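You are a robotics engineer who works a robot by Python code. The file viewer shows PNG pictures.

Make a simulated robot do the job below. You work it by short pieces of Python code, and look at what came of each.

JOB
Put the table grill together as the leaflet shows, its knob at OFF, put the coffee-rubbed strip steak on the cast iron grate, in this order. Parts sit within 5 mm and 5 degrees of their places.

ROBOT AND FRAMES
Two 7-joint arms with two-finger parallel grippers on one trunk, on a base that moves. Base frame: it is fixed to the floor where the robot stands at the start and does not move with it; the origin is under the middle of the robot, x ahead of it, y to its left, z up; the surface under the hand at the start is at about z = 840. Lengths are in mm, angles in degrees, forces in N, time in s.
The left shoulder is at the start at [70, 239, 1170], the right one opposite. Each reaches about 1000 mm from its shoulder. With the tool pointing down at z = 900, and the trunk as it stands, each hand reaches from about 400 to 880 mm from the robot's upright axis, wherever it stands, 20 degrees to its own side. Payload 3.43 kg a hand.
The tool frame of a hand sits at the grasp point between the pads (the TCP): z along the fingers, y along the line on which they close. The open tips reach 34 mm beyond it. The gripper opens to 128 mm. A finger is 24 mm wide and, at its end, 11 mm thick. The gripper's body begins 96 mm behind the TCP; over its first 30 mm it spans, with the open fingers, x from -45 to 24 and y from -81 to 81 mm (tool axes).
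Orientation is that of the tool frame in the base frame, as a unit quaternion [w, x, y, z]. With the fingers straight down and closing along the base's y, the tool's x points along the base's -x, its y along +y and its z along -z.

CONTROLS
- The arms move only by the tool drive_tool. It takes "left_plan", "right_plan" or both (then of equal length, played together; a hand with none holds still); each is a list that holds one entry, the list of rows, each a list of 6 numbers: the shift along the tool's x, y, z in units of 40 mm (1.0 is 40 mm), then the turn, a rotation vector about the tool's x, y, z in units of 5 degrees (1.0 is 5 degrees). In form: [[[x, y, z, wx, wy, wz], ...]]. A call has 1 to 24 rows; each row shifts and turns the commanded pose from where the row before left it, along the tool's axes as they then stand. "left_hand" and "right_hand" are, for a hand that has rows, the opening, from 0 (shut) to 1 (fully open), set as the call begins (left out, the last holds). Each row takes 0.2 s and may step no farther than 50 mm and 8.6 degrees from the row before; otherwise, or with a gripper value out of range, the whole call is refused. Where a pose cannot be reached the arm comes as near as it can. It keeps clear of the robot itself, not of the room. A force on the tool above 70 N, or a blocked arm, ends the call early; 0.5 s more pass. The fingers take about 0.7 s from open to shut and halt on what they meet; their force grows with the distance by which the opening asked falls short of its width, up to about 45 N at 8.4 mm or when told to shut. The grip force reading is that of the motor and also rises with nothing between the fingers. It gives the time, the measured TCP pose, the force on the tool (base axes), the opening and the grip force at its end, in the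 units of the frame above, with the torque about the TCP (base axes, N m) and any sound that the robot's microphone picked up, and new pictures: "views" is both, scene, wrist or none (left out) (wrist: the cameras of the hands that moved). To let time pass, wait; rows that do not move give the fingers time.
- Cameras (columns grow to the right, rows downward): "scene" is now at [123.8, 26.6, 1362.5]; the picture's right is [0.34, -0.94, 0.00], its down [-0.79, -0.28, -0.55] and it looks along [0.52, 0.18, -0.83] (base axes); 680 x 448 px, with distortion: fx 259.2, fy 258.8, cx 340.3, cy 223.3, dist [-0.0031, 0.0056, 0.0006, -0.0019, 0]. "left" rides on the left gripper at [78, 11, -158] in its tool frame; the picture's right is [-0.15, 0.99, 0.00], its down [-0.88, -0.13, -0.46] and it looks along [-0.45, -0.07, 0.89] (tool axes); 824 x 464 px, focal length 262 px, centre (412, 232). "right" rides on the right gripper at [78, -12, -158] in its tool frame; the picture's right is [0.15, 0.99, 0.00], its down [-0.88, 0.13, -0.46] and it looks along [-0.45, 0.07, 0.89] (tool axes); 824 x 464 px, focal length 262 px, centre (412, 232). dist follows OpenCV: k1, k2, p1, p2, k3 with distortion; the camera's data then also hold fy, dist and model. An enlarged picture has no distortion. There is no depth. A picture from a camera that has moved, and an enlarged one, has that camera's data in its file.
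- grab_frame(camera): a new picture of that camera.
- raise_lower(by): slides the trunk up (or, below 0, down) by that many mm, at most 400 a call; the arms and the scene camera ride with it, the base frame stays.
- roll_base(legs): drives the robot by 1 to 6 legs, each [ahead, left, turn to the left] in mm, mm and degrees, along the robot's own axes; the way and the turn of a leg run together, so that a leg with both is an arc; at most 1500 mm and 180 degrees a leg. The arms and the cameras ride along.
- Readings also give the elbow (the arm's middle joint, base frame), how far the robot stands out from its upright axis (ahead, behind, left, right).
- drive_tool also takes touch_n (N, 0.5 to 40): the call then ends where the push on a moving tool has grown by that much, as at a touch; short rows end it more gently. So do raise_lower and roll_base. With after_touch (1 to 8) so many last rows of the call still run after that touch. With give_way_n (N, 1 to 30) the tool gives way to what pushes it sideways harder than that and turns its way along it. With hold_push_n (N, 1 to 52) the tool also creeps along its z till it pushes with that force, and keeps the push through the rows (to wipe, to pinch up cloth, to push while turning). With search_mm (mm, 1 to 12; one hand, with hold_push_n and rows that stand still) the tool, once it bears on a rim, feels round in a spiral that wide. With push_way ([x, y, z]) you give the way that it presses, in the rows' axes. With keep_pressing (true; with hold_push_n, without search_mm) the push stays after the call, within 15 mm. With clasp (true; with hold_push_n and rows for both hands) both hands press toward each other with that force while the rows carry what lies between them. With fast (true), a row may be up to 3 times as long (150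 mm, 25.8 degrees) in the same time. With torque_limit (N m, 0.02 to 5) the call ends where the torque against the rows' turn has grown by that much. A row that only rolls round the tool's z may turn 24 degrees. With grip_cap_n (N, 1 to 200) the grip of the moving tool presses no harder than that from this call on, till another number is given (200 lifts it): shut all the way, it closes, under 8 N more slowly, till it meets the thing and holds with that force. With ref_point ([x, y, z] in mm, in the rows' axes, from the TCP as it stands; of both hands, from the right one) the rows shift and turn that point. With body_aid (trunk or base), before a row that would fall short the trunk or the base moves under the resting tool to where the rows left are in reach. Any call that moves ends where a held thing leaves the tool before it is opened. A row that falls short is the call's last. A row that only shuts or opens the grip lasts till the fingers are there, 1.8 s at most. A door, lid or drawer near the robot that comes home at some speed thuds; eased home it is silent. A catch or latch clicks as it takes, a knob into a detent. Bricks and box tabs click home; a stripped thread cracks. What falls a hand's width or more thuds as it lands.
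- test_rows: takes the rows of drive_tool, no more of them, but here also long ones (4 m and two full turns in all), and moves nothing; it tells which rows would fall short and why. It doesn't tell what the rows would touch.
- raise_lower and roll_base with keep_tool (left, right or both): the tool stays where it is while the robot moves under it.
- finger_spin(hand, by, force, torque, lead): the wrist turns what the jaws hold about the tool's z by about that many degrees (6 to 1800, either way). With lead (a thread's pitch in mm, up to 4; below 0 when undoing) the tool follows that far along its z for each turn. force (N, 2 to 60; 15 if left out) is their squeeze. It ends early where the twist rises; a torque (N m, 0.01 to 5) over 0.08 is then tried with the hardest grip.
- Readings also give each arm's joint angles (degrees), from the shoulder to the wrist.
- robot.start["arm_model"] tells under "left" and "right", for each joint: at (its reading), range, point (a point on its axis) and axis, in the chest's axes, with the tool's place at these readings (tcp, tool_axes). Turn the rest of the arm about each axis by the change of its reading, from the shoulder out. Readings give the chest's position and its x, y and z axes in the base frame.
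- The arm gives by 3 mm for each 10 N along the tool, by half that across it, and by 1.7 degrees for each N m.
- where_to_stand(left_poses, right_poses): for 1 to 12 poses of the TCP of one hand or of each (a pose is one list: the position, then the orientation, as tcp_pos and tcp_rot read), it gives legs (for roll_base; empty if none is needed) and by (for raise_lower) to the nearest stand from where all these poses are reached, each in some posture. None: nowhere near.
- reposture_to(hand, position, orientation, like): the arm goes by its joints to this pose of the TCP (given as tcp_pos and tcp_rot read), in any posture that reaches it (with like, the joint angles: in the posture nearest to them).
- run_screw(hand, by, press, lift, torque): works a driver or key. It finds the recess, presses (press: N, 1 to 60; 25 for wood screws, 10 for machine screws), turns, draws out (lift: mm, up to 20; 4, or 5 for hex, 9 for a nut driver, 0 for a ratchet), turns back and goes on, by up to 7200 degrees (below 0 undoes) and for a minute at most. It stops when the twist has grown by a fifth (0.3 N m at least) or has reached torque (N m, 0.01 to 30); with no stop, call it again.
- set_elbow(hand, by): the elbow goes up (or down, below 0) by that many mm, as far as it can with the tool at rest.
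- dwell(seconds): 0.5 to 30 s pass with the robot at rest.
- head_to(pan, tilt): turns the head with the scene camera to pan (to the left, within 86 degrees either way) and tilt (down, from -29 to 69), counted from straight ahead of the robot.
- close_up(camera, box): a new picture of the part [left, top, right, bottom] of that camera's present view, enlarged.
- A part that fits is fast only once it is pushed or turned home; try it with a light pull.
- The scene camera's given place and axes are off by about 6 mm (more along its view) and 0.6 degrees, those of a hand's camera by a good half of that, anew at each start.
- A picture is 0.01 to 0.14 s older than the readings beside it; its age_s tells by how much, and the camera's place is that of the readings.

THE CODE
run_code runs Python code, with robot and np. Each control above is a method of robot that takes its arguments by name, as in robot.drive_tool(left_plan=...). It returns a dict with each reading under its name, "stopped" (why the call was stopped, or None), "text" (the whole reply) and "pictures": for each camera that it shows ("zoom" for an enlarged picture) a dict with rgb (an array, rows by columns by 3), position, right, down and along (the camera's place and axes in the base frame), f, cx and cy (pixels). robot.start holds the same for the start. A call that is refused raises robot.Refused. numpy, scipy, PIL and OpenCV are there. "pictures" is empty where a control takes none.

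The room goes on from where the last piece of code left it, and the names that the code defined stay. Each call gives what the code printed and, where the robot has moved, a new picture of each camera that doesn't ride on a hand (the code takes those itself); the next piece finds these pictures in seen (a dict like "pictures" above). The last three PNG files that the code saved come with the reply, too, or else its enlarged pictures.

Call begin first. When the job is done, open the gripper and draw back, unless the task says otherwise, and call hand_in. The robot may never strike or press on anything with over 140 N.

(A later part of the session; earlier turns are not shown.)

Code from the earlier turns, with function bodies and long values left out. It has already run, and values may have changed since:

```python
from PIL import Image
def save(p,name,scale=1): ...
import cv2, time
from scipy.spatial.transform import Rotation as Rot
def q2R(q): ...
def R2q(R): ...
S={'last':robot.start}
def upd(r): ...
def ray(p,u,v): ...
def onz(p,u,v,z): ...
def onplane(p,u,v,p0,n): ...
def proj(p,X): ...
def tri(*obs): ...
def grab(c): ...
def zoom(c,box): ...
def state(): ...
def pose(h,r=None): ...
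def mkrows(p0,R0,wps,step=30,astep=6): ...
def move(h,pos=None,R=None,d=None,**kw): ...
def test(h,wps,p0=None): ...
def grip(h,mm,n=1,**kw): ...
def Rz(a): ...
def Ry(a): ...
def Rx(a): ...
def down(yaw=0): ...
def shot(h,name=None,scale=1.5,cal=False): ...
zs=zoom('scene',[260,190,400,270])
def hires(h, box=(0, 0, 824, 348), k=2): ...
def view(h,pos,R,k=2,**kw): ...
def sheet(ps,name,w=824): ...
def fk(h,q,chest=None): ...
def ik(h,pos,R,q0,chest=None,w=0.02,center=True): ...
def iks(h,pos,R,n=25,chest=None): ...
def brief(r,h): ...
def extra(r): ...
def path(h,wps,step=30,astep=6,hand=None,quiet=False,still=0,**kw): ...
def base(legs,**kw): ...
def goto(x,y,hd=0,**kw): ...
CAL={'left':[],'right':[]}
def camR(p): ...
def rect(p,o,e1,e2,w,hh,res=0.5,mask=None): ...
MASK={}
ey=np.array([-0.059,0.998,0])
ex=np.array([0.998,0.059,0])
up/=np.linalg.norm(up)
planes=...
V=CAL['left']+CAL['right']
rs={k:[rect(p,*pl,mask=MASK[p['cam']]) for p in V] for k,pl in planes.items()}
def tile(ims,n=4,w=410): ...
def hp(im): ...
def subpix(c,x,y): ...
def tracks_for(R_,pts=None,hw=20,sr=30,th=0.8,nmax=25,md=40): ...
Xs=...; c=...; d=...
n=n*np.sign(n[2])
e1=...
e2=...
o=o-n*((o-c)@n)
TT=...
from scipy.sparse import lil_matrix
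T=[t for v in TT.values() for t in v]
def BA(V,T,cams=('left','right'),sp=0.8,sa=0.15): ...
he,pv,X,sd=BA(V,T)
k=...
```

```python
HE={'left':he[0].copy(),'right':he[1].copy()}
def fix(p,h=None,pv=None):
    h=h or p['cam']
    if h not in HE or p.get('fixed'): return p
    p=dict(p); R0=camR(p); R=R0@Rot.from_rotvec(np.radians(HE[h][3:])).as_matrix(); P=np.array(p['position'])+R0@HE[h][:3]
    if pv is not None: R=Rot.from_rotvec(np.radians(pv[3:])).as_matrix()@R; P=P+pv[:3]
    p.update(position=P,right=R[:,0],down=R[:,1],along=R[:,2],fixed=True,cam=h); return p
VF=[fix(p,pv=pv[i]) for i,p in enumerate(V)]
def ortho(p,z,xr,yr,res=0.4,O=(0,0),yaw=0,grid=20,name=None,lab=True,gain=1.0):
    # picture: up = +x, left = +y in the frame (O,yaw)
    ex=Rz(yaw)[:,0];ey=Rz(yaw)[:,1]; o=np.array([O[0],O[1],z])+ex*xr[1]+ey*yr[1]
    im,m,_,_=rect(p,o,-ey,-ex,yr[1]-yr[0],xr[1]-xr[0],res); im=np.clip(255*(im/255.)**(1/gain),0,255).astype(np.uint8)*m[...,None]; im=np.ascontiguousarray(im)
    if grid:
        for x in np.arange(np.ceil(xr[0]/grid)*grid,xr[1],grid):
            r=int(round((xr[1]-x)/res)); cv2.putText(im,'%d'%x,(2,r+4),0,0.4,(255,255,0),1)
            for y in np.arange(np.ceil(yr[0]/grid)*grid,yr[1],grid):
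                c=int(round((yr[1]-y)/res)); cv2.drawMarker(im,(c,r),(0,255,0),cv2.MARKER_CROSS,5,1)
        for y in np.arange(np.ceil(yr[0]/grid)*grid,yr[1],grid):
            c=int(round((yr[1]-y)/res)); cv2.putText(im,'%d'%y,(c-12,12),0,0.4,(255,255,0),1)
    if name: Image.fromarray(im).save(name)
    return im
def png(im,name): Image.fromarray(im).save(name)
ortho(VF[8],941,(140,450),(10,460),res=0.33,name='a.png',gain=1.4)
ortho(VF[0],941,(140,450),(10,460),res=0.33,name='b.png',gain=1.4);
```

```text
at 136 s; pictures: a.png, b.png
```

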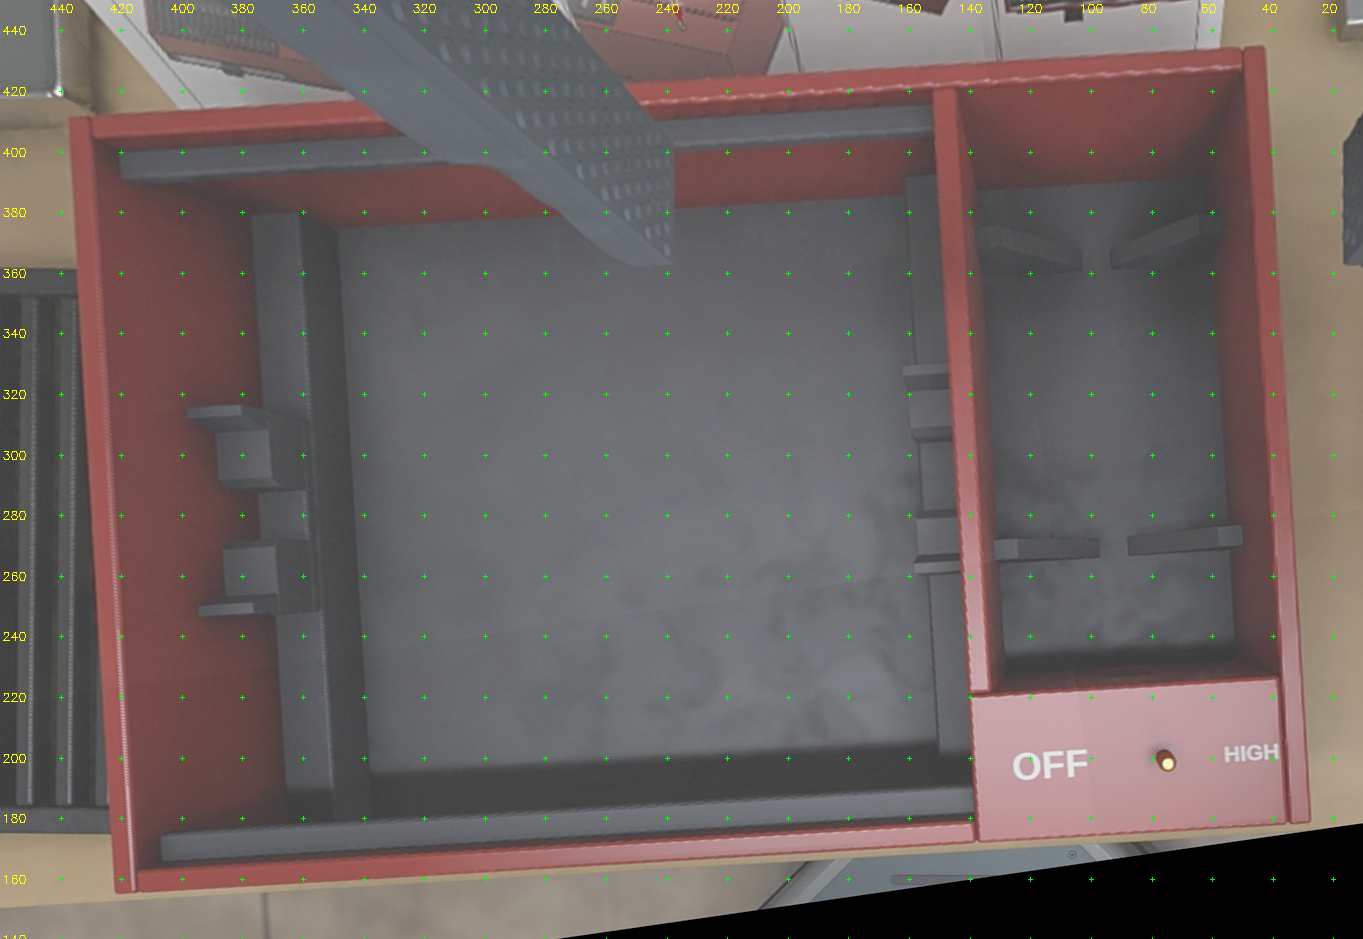

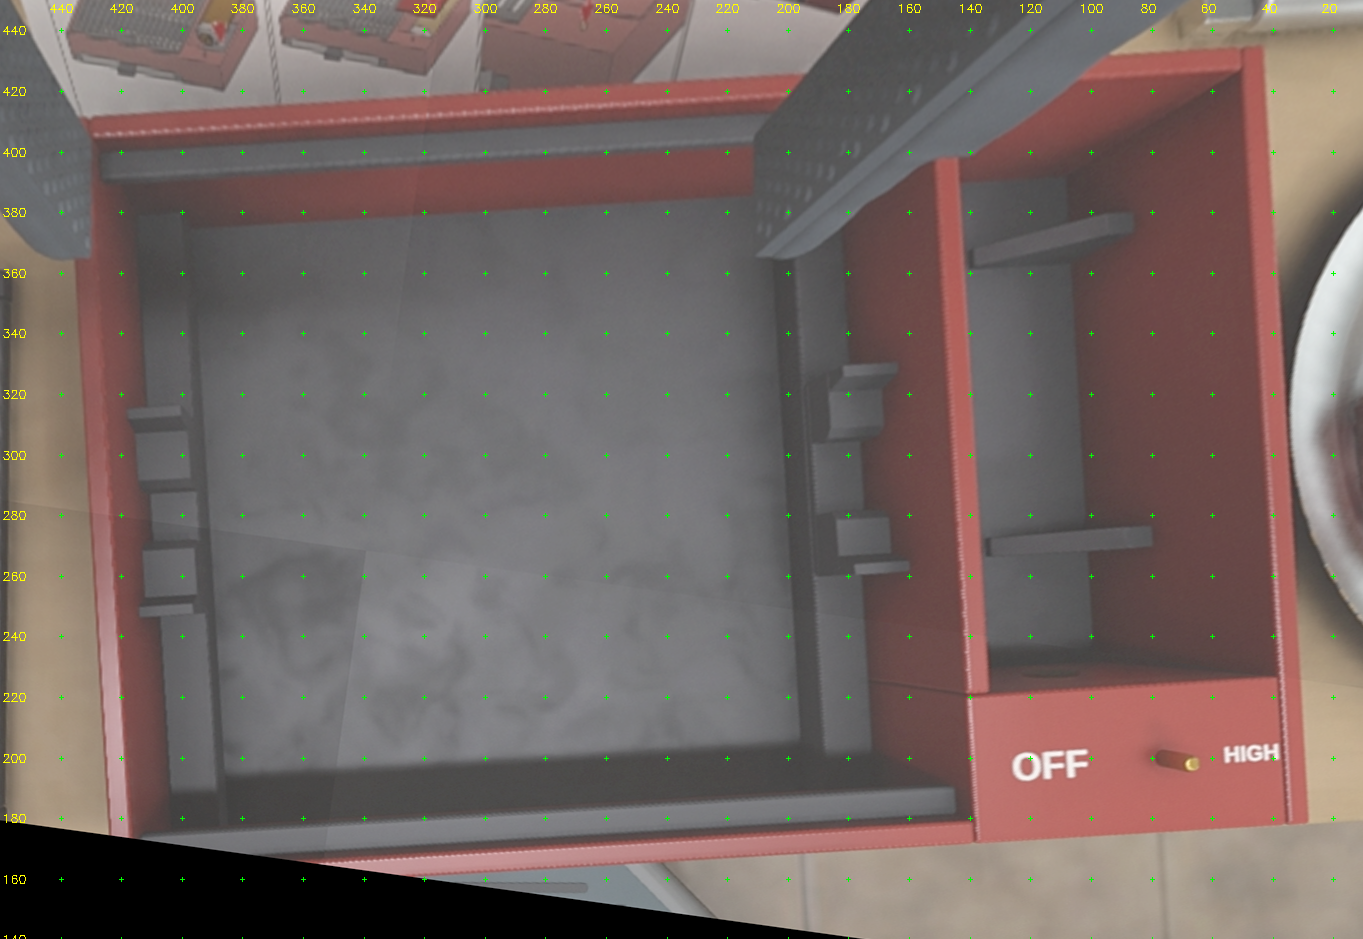

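```python
BO=np.array([292.0,284.2,0]); BY=3.43
def toB(X): return Rz(-BY)@(np.array(X,float)-BO)
def B(x,y,z): return BO+Rz(BY)@np.array([x,y,z],float)
def oobs(p,z,xr,yr,res,c,r,O=(0,0),yaw=0):
    X=np.array([O[0],O[1],z])+Rz(yaw)@np.array([xr[1]-r*res,yr[1]-c*res,0]); u,v=proj(p,X); return (p,u,v)
F_=dict(postLB=((241,405),(181,406)),postLF=((253,613),(193,614)),blockLB=((271,478),(191,478)),blockLF=((276,542),(194,545)),rail=((299,213),(185,215)),ledgeB=((121,182),(103,181)),postRB=((903,366),(843,367)),postRF=((915,573),(855,574)),blockRB=((911,430),(830,430)),blockRF=((916,518),(836,519)),shafttop=((1168,763),(1192,764)),cradleF_lo=((1128,538),(986,539)),cradleF_hi=((1218,527),(1129,527)),cradleB_lo=((1111,251),(969,251)),cradleB_hi=((1199,215),(1110,214)),hole=((1128,671),(1052,671)),divcorner=((994,689),(991,689)))
for n,(a,b) in F_.items():
    X_,e=tri(oobs(VF[8],941,(140,450),(10,460),.33,*a),oobs(VF[0],941,(140,450),(10,460),.33,*b)); print(n,toB(X_),e)
# slot from the scene zoom, on the front face plane
for uv in [(186,597),(194,650),(1057,556),(1052,606),(70,428),(1146,378),(100,668)]:
    print(toB(onplane(zs,uv[0]/2,uv[1]/2,B(-128.2,0,0),Rz(BY)[:,0])))
ortho(VF[3],861,(380,740),(480,840),res=0.33,name='a.png',gain=1.2);
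ortho(CAL['left'][5],861,(380,740),(480,840),res=0.33,name='b.png',gain=1.2);
```

```text
postLB [ 37.3 119.4 910.6] [0.1, 0.1]
postLF [-37.7 119.6 910.7] [0.1, 0.1]
blockLB [ 12.6 119.2 899.3] [0.1, 0.1]
blockLF [-11.7 119.8 898. ] [0.5, 0.5]
rail [119.2 118.8 877.8] [0.4, 0.4]
ledgeB [110.  137.6 932.6] [0.2, 0.2]
postRB [  37.2 -119.7  910. ] [0.2, 0.2]
postRF [ -37.6 -119.5  910. ] [0.1, 0.1]
blockRB [  16.4 -119.4  897.7] [0.0, 0.0]
blockRF [ -16.7 -119.4  898.3] [0.1, 0.1]
shafttop [-104.5 -202.6  952. ] [0.2, 0.2]
cradleF_lo [ -26.4 -200.9  856.2] [0.0, 0.0]
cradleF_hi [ -26.2 -232.7  892.3] [0.1, 0.1]
cradleB_lo [  93.1 -201.   856.3] [0.0, 0.0]
cradleB_hi [  92.3 -232.6  892.3] [0.1, 0.1]
hole [ -78.  -194.9  900.4] [0.1, 0.1]
divcorner [ -78.5 -147.7  939.6] [0.0, 0.0]
[-128.2  126.9  878. ]
[-128.2  128.   856.5]
[-128.2 -112.6  877.1]
[-128.2 -112.7  856.7]
[-128.2  146.1  942.4]
[-128.2 -131.1  942.5]
[-128.2  154.8  851.1]
at 136 s; pictures: a.png, b.png
```

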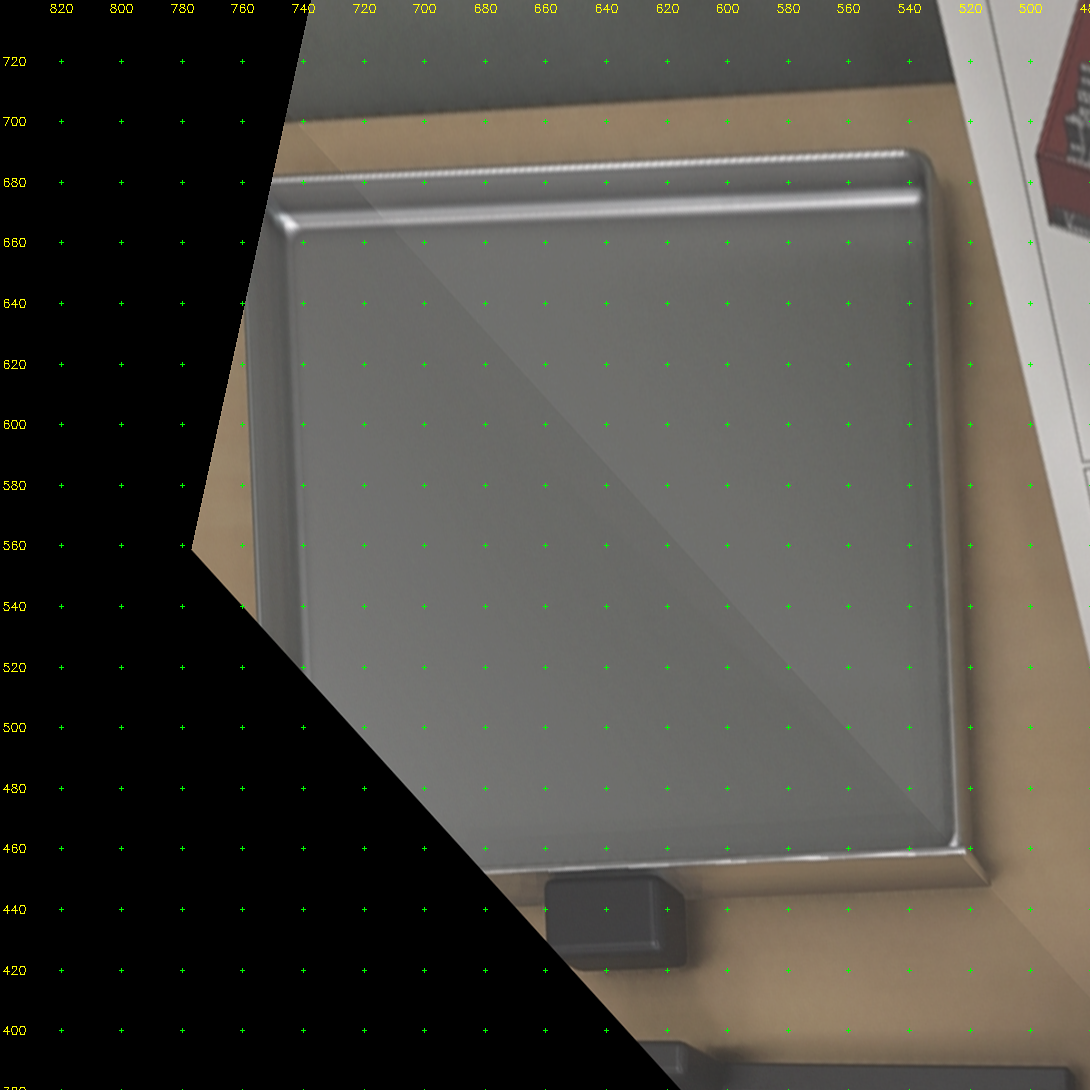

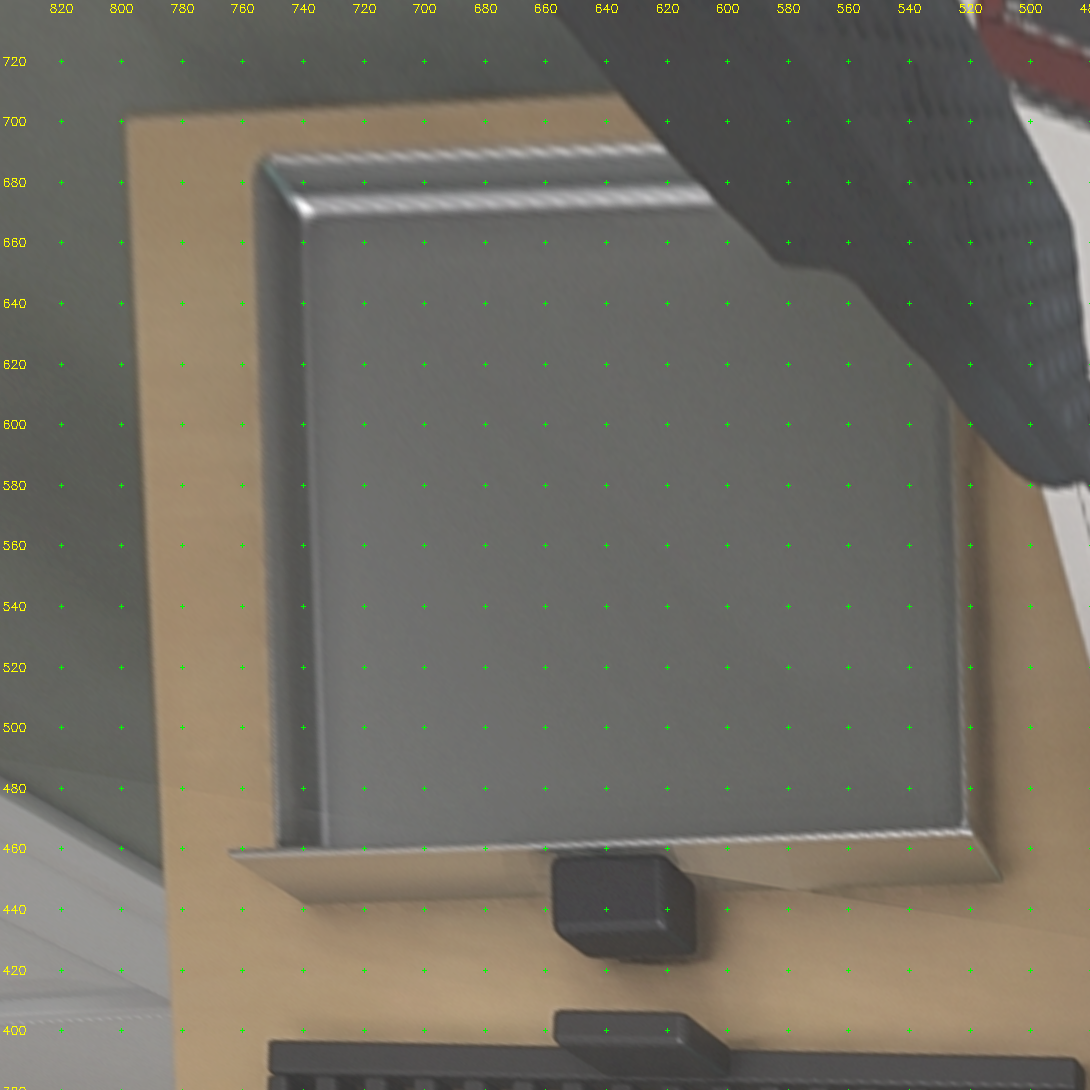

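```python
goto(-150,340)
def look(h,pos=None,R=None,k=2,box=(0,0,824,348),**kw):
    if pos is not None or R is not None: move(h,pos,R,**kw)
    state(); return fix(hires(h,box=box,k=k))
t1=look('left',(560,640,1000),down(0))
t2=look('left',(480,660,1020),down(-87))
ortho(t1,858,(380,740),(480,840),res=0.33,name='a.png',gain=1.2);
ortho(t2,858,(380,740),(480,840),res=0.33,name='b.png',gain=1.2);
```

```text
base [-151.6, 341.8, -0.4] chest [-147.7, 340.9, 1176.1] None []
left t=140.8 pos [ 560.2  638.9 1003.5] z [0.002, 0.002, -1.0] y [0.002, 1.0, 0.002] F [0.9, 0.1, 0.0] T [0.0, 0.0, -0.01] open 128.1 grip 0.0 J [103, 39, -102, 77, 101, -88, 38] 
left t=144.9 pos [ 481.2  660.4 1018.8] z [0.003, 0.0, -1.0] y [0.998, 0.058, 0.003] F [0.0, -0.5, -0.1] T [0.01, 0.0, 0.02] open 128.1 grip 0.0 J [104, 49, -98, 95, 100, -92, -41]
at 145 s; pictures: scene, a.png, b.png
```

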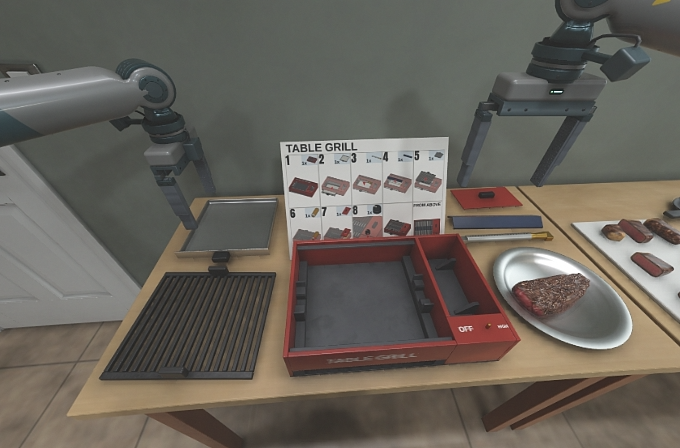

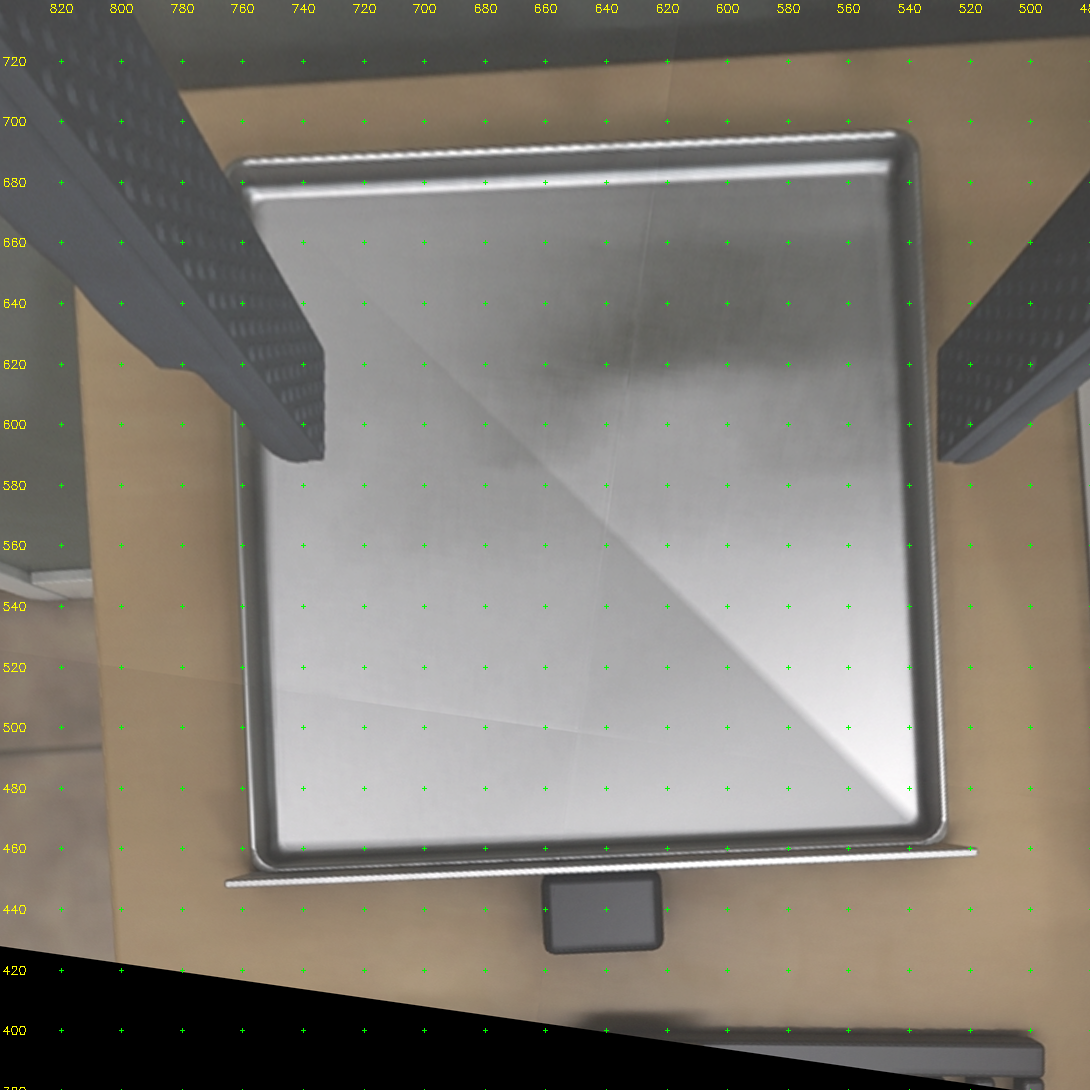

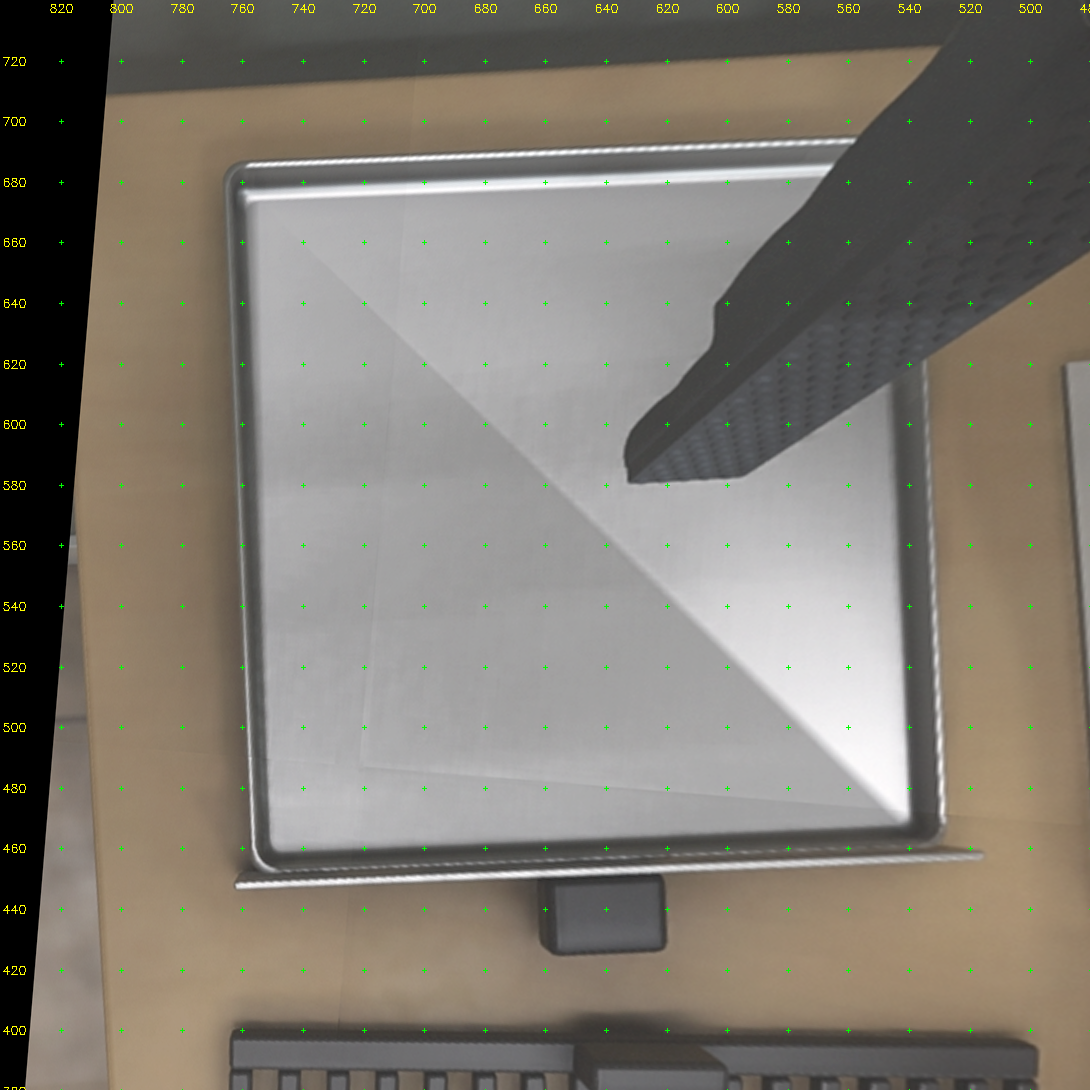

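```python
for a,b in [((226,884),(236,886)),((976,853),(983,855)),((553,944),(557,944))]:
    print(tri(oobs(t1,858,(380,740),(480,840),.33,*a),oobs(t2,858,(380,740),(480,840),.33,*b)))
def fine(h,pos,R,n=3,tol=0.8,atol=0.3,**kw):
    for i in range(n):
        p,Rm=pose(h); e=np.linalg.norm(p-np.array(pos)); a=np.degrees(np.linalg.norm(Rot.from_matrix(Rm.T@R).as_rotvec()))
        if e<tol and a<atol: break
        r=move(h,pos,R,quiet=True,**kw)
        if r['stopped']: break
    brief(S['last'],h)
Rt=down(2.45-90)
move('left',(443,641.3,930),Rt,hand=48/128)
fine('left',(443,641.3,915),Rt)
g1=look('left',box=(206,58,618,290),k=2); save(g1,'a.png',1.5)
r=upd(robot.head_to(pan=25,tilt=42))
z=zoom('scene',[290,170,400,260]); save(z,'b.png',1.5)
```

```text
(array([449.2, 761.3, 869. ]), [0.2, 0.2])
(array([458.9, 521.9, 867.2]), [0.2, 0.2])
(array([429.3, 657.4, 862.8]), [0.0, 0.0])
left t=146.7 pos [440.4 638.2 930.3] z [0.001, 0.001, -1.0] y [0.999, 0.04, 0.001] F [0.2, 1.2, 0.2] T [-0.01, 0.0, 0.01] open 48.0 grip 0.1 J [98, 51, -101, 106, 93, -84, -33] 
left t=148.7 pos [443.1 641.1 914.2] z [0.0, 0.0, -1.0] y [0.999, 0.04, 0.0] F [-0.5, -1.0, 0.4] T [0.03, 0.01, 0.01] open 48.0 grip 0.1 J [96, 51, -101, 105, 92, -83, -34]
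at 151 s; pictures: scene, a.png, b.png
```

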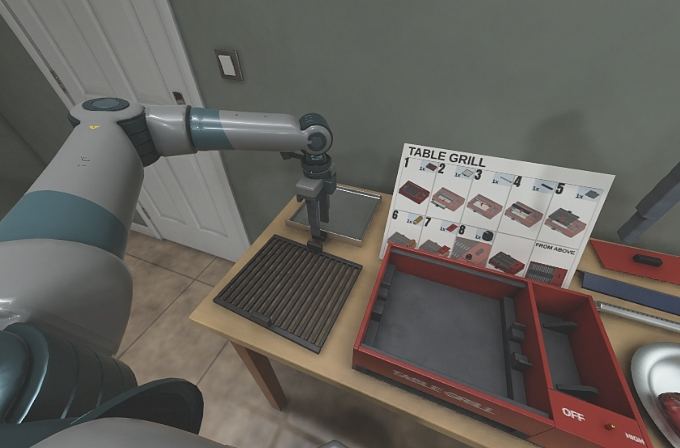

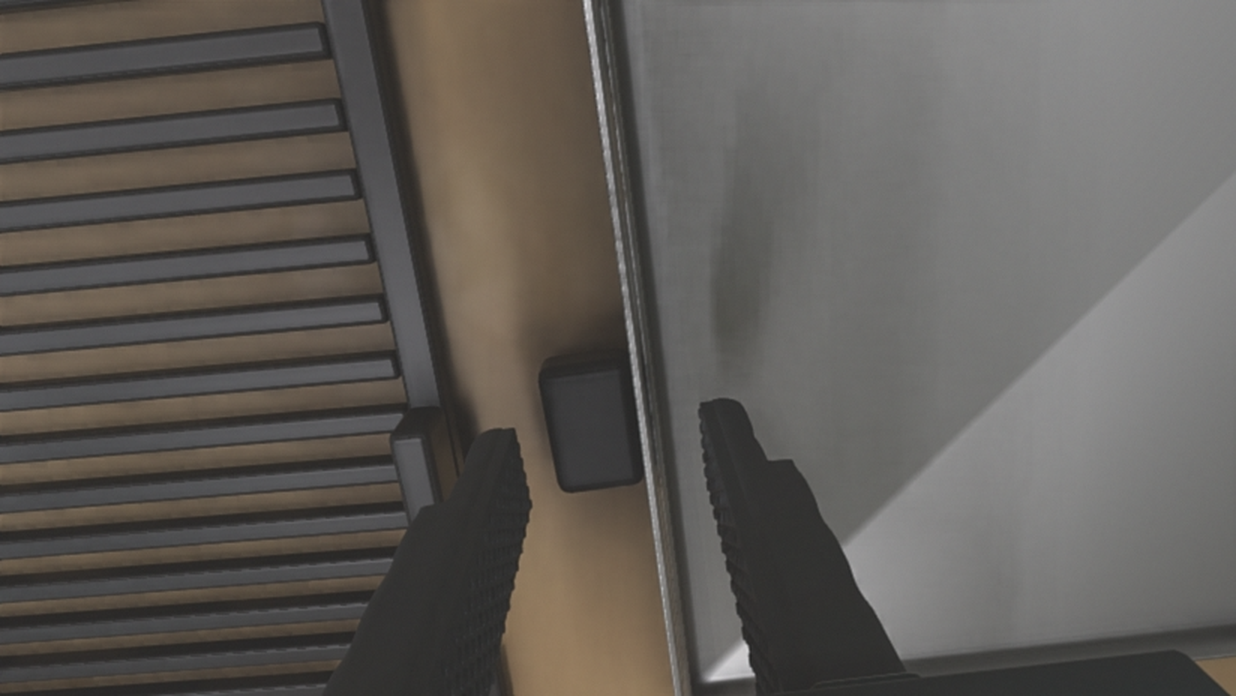

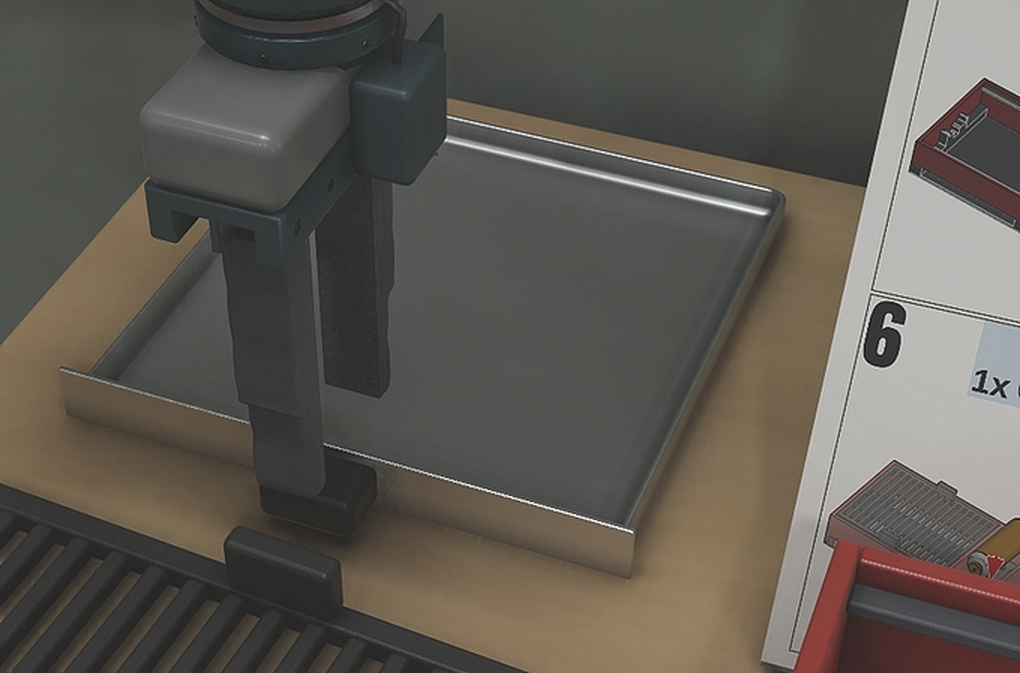

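```python
r=move('left',(443,641.3,885),Rt,step=10,touch_n=4)
r=move('left',(443,641.3,872),Rt,step=2,touch_n=3)
```

```text
left t=152.3 pos [443.9 641.3 885.2] z [0.0, 0.0, -1.0] y [0.999, 0.042, 0.0] F [-0.2, 0.1, -0.7] T [0.0, -0.01, -0.02] open 48.0 grip 0.1 J [94, 51, -102, 104, 90, -80, -34] 
left t=154.2 pos [442.5 640.3 877.7] z [0.0, 0.0, -1.0] y [0.999, 0.04, 0.0] F [-0.1, 0.4, 0.6] T [0.0, 0.02, -0.03] open 48.0 grip 0.1 J [93, 51, -102, 105, 89, -80, -34] STOP: stopped in row 7 (left hand): the force on the tool changed by as much as was asked; the commanded pose now lies on the row's line, as far along as the tool got
   >> ["stopped in row 7 (left hand): the force on the tool changed by as much as was asked; the commanded pose now lies on the row's line, as far along as the tool got"]
at 154 s; pictures: scene
```

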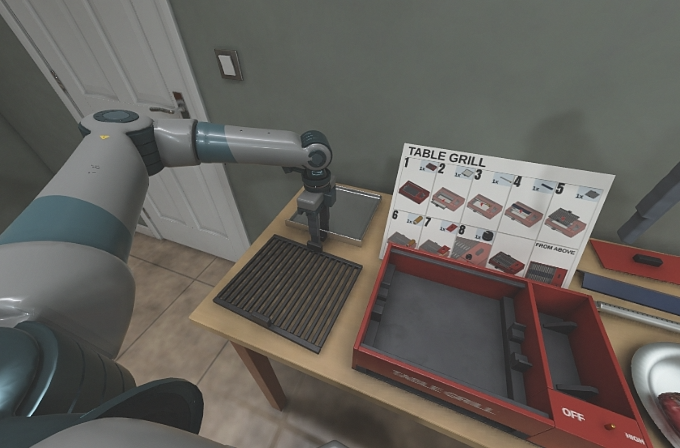

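```python
def extra(r): return [l for l in r['text'].split('\n') if not any(l.startswith(k) for k in ['time','left_','right_','trunk travel','robot x','stands','chest','head','left joints allow','right joints allow','stopped in'])]
fine('left',(441.3,641.3,880.5),Rt,n=2)
grip('left',0)
state(); TG0=pose('left'); brief(S['last'],'left')
g2=look('left',box=(0,0,824,348)); 
r=move('left',d=(0,0,25),step=5,still=3)
g3=look('left'); save(g3,'a.png'); z=zoom('scene',[280,170,400,260]); save(z,'b.png',1.5)
```

```text
left t=155.4 pos [440.7 641.2 879.7] z [-0.001, 0.001, -1.0] y [0.999, 0.05, -0.001] F [0.3, -0.6, 0.7] T [-0.04, 0.04, -0.01] open 48.0 grip 0.0 J [93, 51, -102, 105, 89, -80, -33] 
left t=156.0 pos [440.5 641.  879.7] z [-0.001, 0.001, -1.0] y [0.999, 0.05, -0.001] F [-0.3, -0.7, 0.5] T [-0.13, 0.03, -0.05] open 32.7 grip 45.1 J [93, 51, -102, 105, 89, -80, -33] 
left t=156.5 pos [440.4 641.3 879.7] z [-0.001, 0.001, -1.0] y [0.999, 0.05, -0.001] F [-0.2, -0.2, 1.2] T [0.03, -0.13, -0.05] open 32.5 grip 45.5 J [93, 51, -102, 105, 89, -80, -33] 
left t=159.0 pos [440.7 641.2 906.3] z [0.0, -0.006, -1.0] y [0.999, 0.051, -0.0] F [0.4, -0.7, -2.5] T [-0.03, 0.26, -0.03] open 32.5 grip 44.9 J [95, 52, -100, 106, 91, -83, -33]
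at 160 s; pictures: scene, a.png, b.png
```

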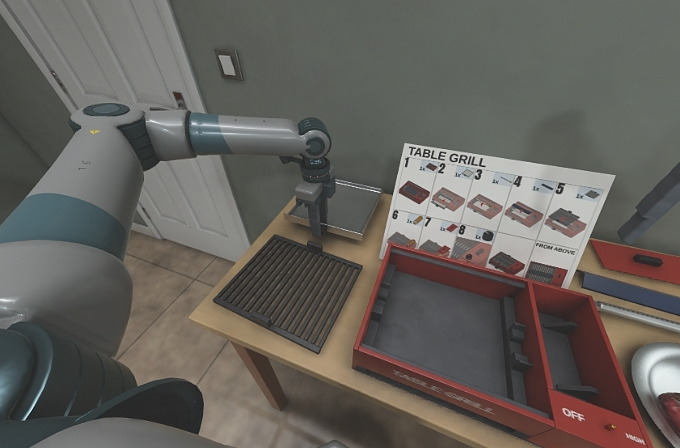

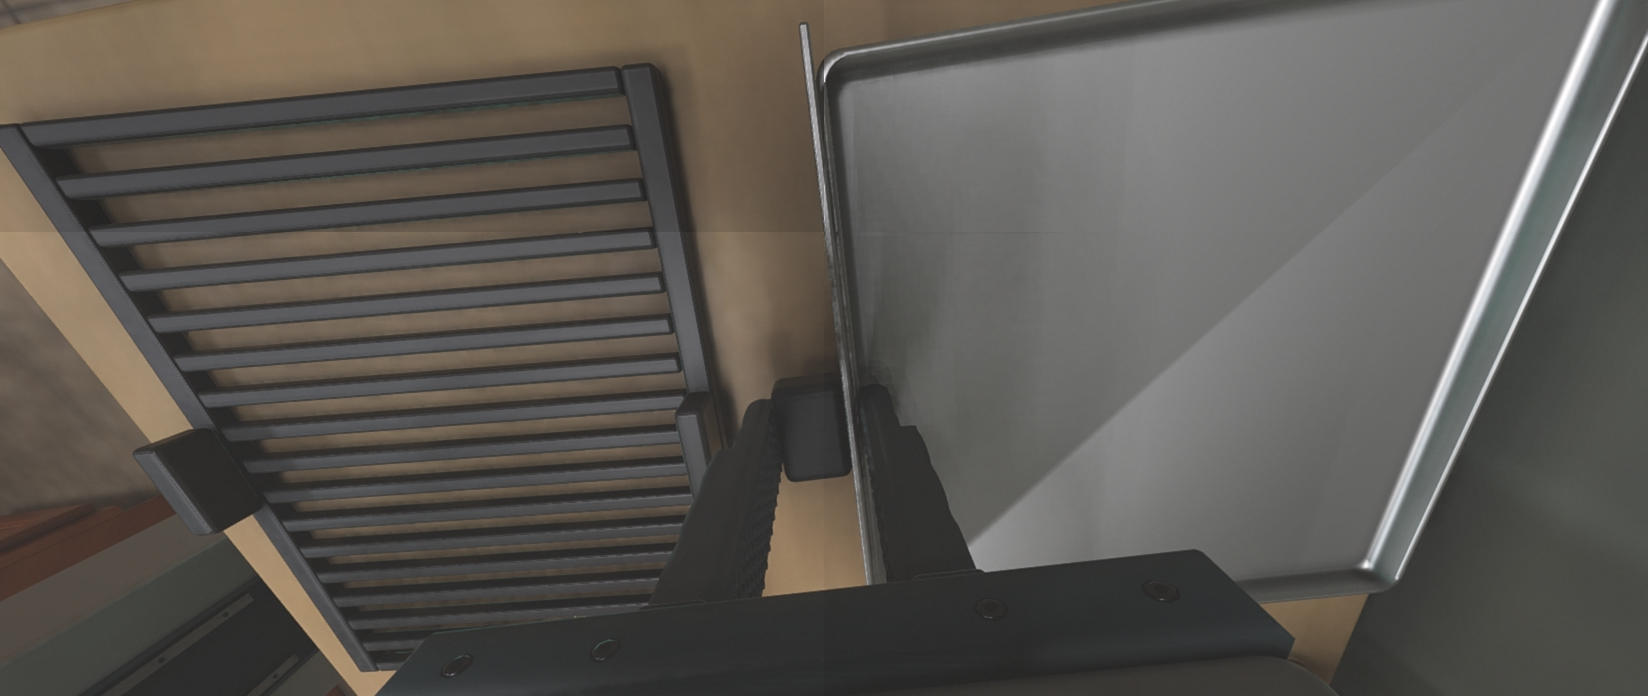

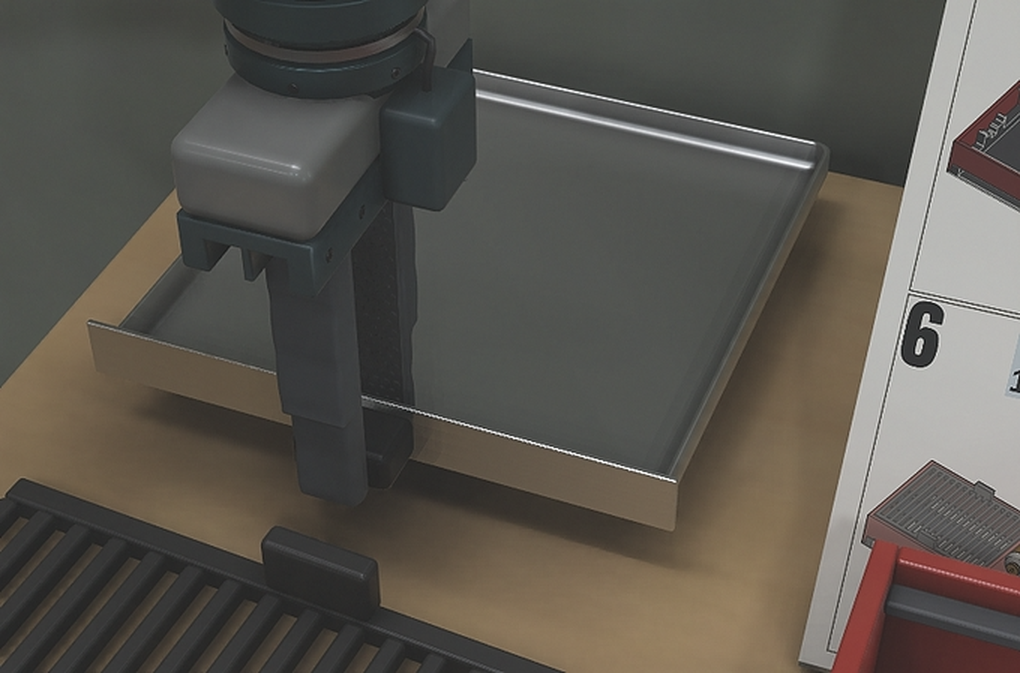

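```python
move('left',(430,645,1030),Rt,step=20)
base([[-400,0,0]])
move('left',(-50,500,1030),down(BY-90),step=25)
goto(-590,90)
print(B(-400,0,0))
r=upd(robot.head_to(pan=12,tilt=42))
brief(r,'left');brief(r,'right')
```

```text
left t=161.4 pos [ 429.5  644.6 1029.4] z [-0.001, -0.001, -1.0] y [0.999, 0.042, -0.001] F [-0.9, 0.3, -2.0] T [-0.03, 0.28, 0.01] open 32.5 grip 44.9 J [105, 52, -96, 106, 100, -93, -34] 
base [-549.9, 347.2, -0.8] chest [-543.1, 345.3, 1171.4] None []
left t=166.6 pos [ -49.8  499.4 1031.9] z [0.003, 0.003, -1.0] y [0.998, 0.057, 0.003] F [-0.1, -0.3, -3.2] T [-0.01, 0.26, -0.02] open 32.5 grip 45.2 J [106, 40, -94, 121, 104, -89, -5] 
base [-588.0, 82.4, -0.6] chest [-583.0, 81.8, 1169.9] None []
[-107.3  260.3    0. ]
left t=170.1 pos [ -90.2  239.3 1031.8] z [0.003, 0.0, -1.0] y [0.998, 0.062, 0.003] F [0.5, -0.2, -2.1] T [-0.03, 0.26, -0.01] open 32.5 grip 45.2 J [106, 40, -94, 121, 104, -89, -5] 
right t=170.1 pos [ -47.9 -221.7 1147.7] z [-0.004, 0.0, -1.0] y [0.002, 1.0, -0.0] F [-0.8, -0.1, 0.1] T [-0.02, 0.01, -0.01] open 128.1 grip 0.0 J [116, 51, -92, 106, -69, 103, -124]
at 170 s; pictures: scene
```

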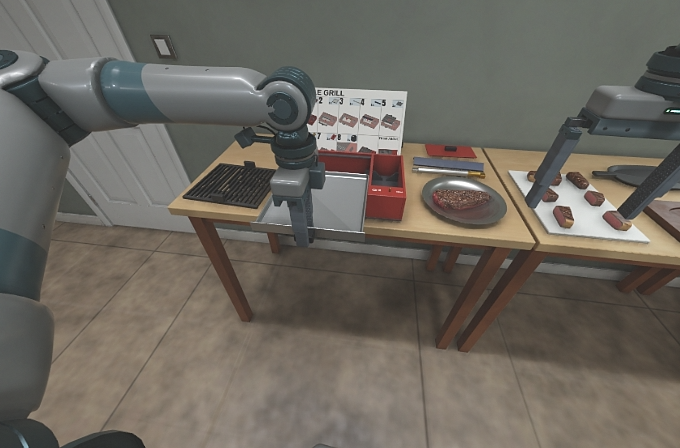

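```python
Ri=down(BY-90)
move('left',B(-402,0,1000),Ri,step=20)
move('left',B(-402,0,900),Ri,step=15)
fine('left',B(-400,0,898),Ri)
def aim(pos,tgt,xhint=(0,0,-1)):
    z=np.array(tgt,float)-np.array(pos,float); z/=np.linalg.norm(z); x=np.array(xhint,float); x-=z*(x@z); x/=np.linalg.norm(x); return np.c_[x,np.cross(z,x),z]
Ra=aim((30,10,1020),(165,230,865),(-0.6,-0.5,-0.6))
test('right',[((30,10,1020),Ra)])
```

```text
left t=171.2 pos [-109.2  259.5  998.9] z [0.003, -0.003, -1.0] y [0.998, 0.062, 0.003] F [0.2, 0.0, -2.6] T [-0.03, 0.25, -0.01] open 32.5 grip 45.0 J [104, 44, -95, 126, 100, -87, -4] 
left t=173.0 pos [-108.7  260.9  902.7] z [-0.001, -0.001, -1.0] y [0.998, 0.061, -0.001] F [-0.4, -0.2, -2.2] T [-0.04, 0.26, 0.03] open 32.5 grip 45.0 J [93, 43, -101, 127, 87, -82, -2] 
left t=175.2 pos [-108.4  261.2  899.9] z [0.0, -0.003, -1.0] y [0.998, 0.062, -0.0] F [0.2, 0.2, -3.3] T [-0.01, 0.26, 0.01] open 32.5 grip 45.3 J [93, 43, -101, 127, 86, -82, -2] 
every row is in reach
at 175 s; pictures: scene
```

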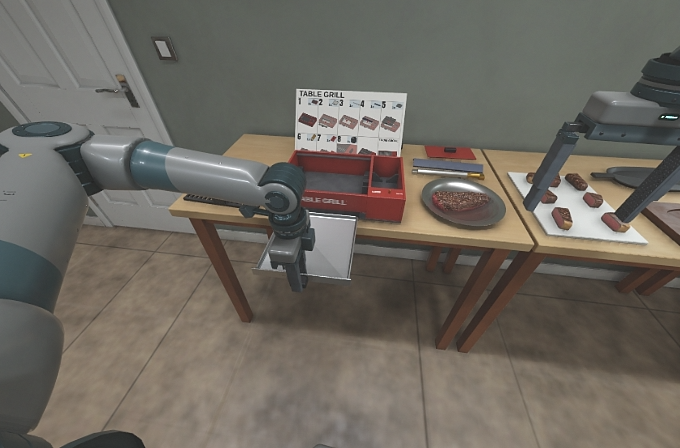

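```python
move('right',(30,10,1020),Ra)
state()
def zfix(h,X,half=60):
    p=fix(grab(h),h); u,v=proj(p,X); H,W=p['rgb'].shape[:2]; hh=half*H/W
    u=np.clip(u,half,W-half); v=np.clip(v,hh,H-hh)
    z=zoom(h,[u-half,v-hh,u+half,v+hh]); z['cam']=h; z['tcp']=pose(h) if h!='scene' else None; return fix(z,h)
def draw(p,segs,name=None,scale=1.5,col=(0,255,0),gain=1.0,im=None):
    if im is None:
        im=cv2.resize(p['rgb'],None,fx=scale,fy=scale,interpolation=cv2.INTER_CUBIC); im=np.clip(255*(im/255.)**(1/gain),0,255).astype(np.uint8)
    for s in segs:
        pts=[(proj(p,X)*scale-0.5) for X in s]
        if len(pts)==1: cv2.drawMarker(im,tuple(int(round(a)) for a in pts[0]),col,cv2.MARKER_CROSS,9,1)
        else: cv2.polylines(im,[np.round(np.array(pts)*16).astype(np.int32)],False,col,1,cv2.LINE_AA,4)
    if name: png(im,name)
    return im
slot=[B(-128.2,-119.5,855.3),B(-128.2,119.5,855.3),B(-128.2,119.5,877.3),B(-128.2,-119.5,877.3),B(-128.2,-119.5,855.3)]
i1=zfix('right',B(-140,-20,866),half=110); draw(i1,[slot],'a.png',gain=1.3)
i2=look('left',box=(412,0,824,348),k=3); draw(i2,[slot],'b.png',scale=1,gain=1.3);
```

```text
right t=178.5 pos [  28.7   10.1 1019.4] z [0.447, 0.733, -0.512] y [-0.751, 0.619, 0.231] F [-0.9, 0.7, 0.4] T [-0.02, -0.01, 0.03] open 128.1 grip 0.2 J [82, 50, -85, 121, -113, 34, -143]
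at 179 s; pictures: scene, a.png, b.png
```

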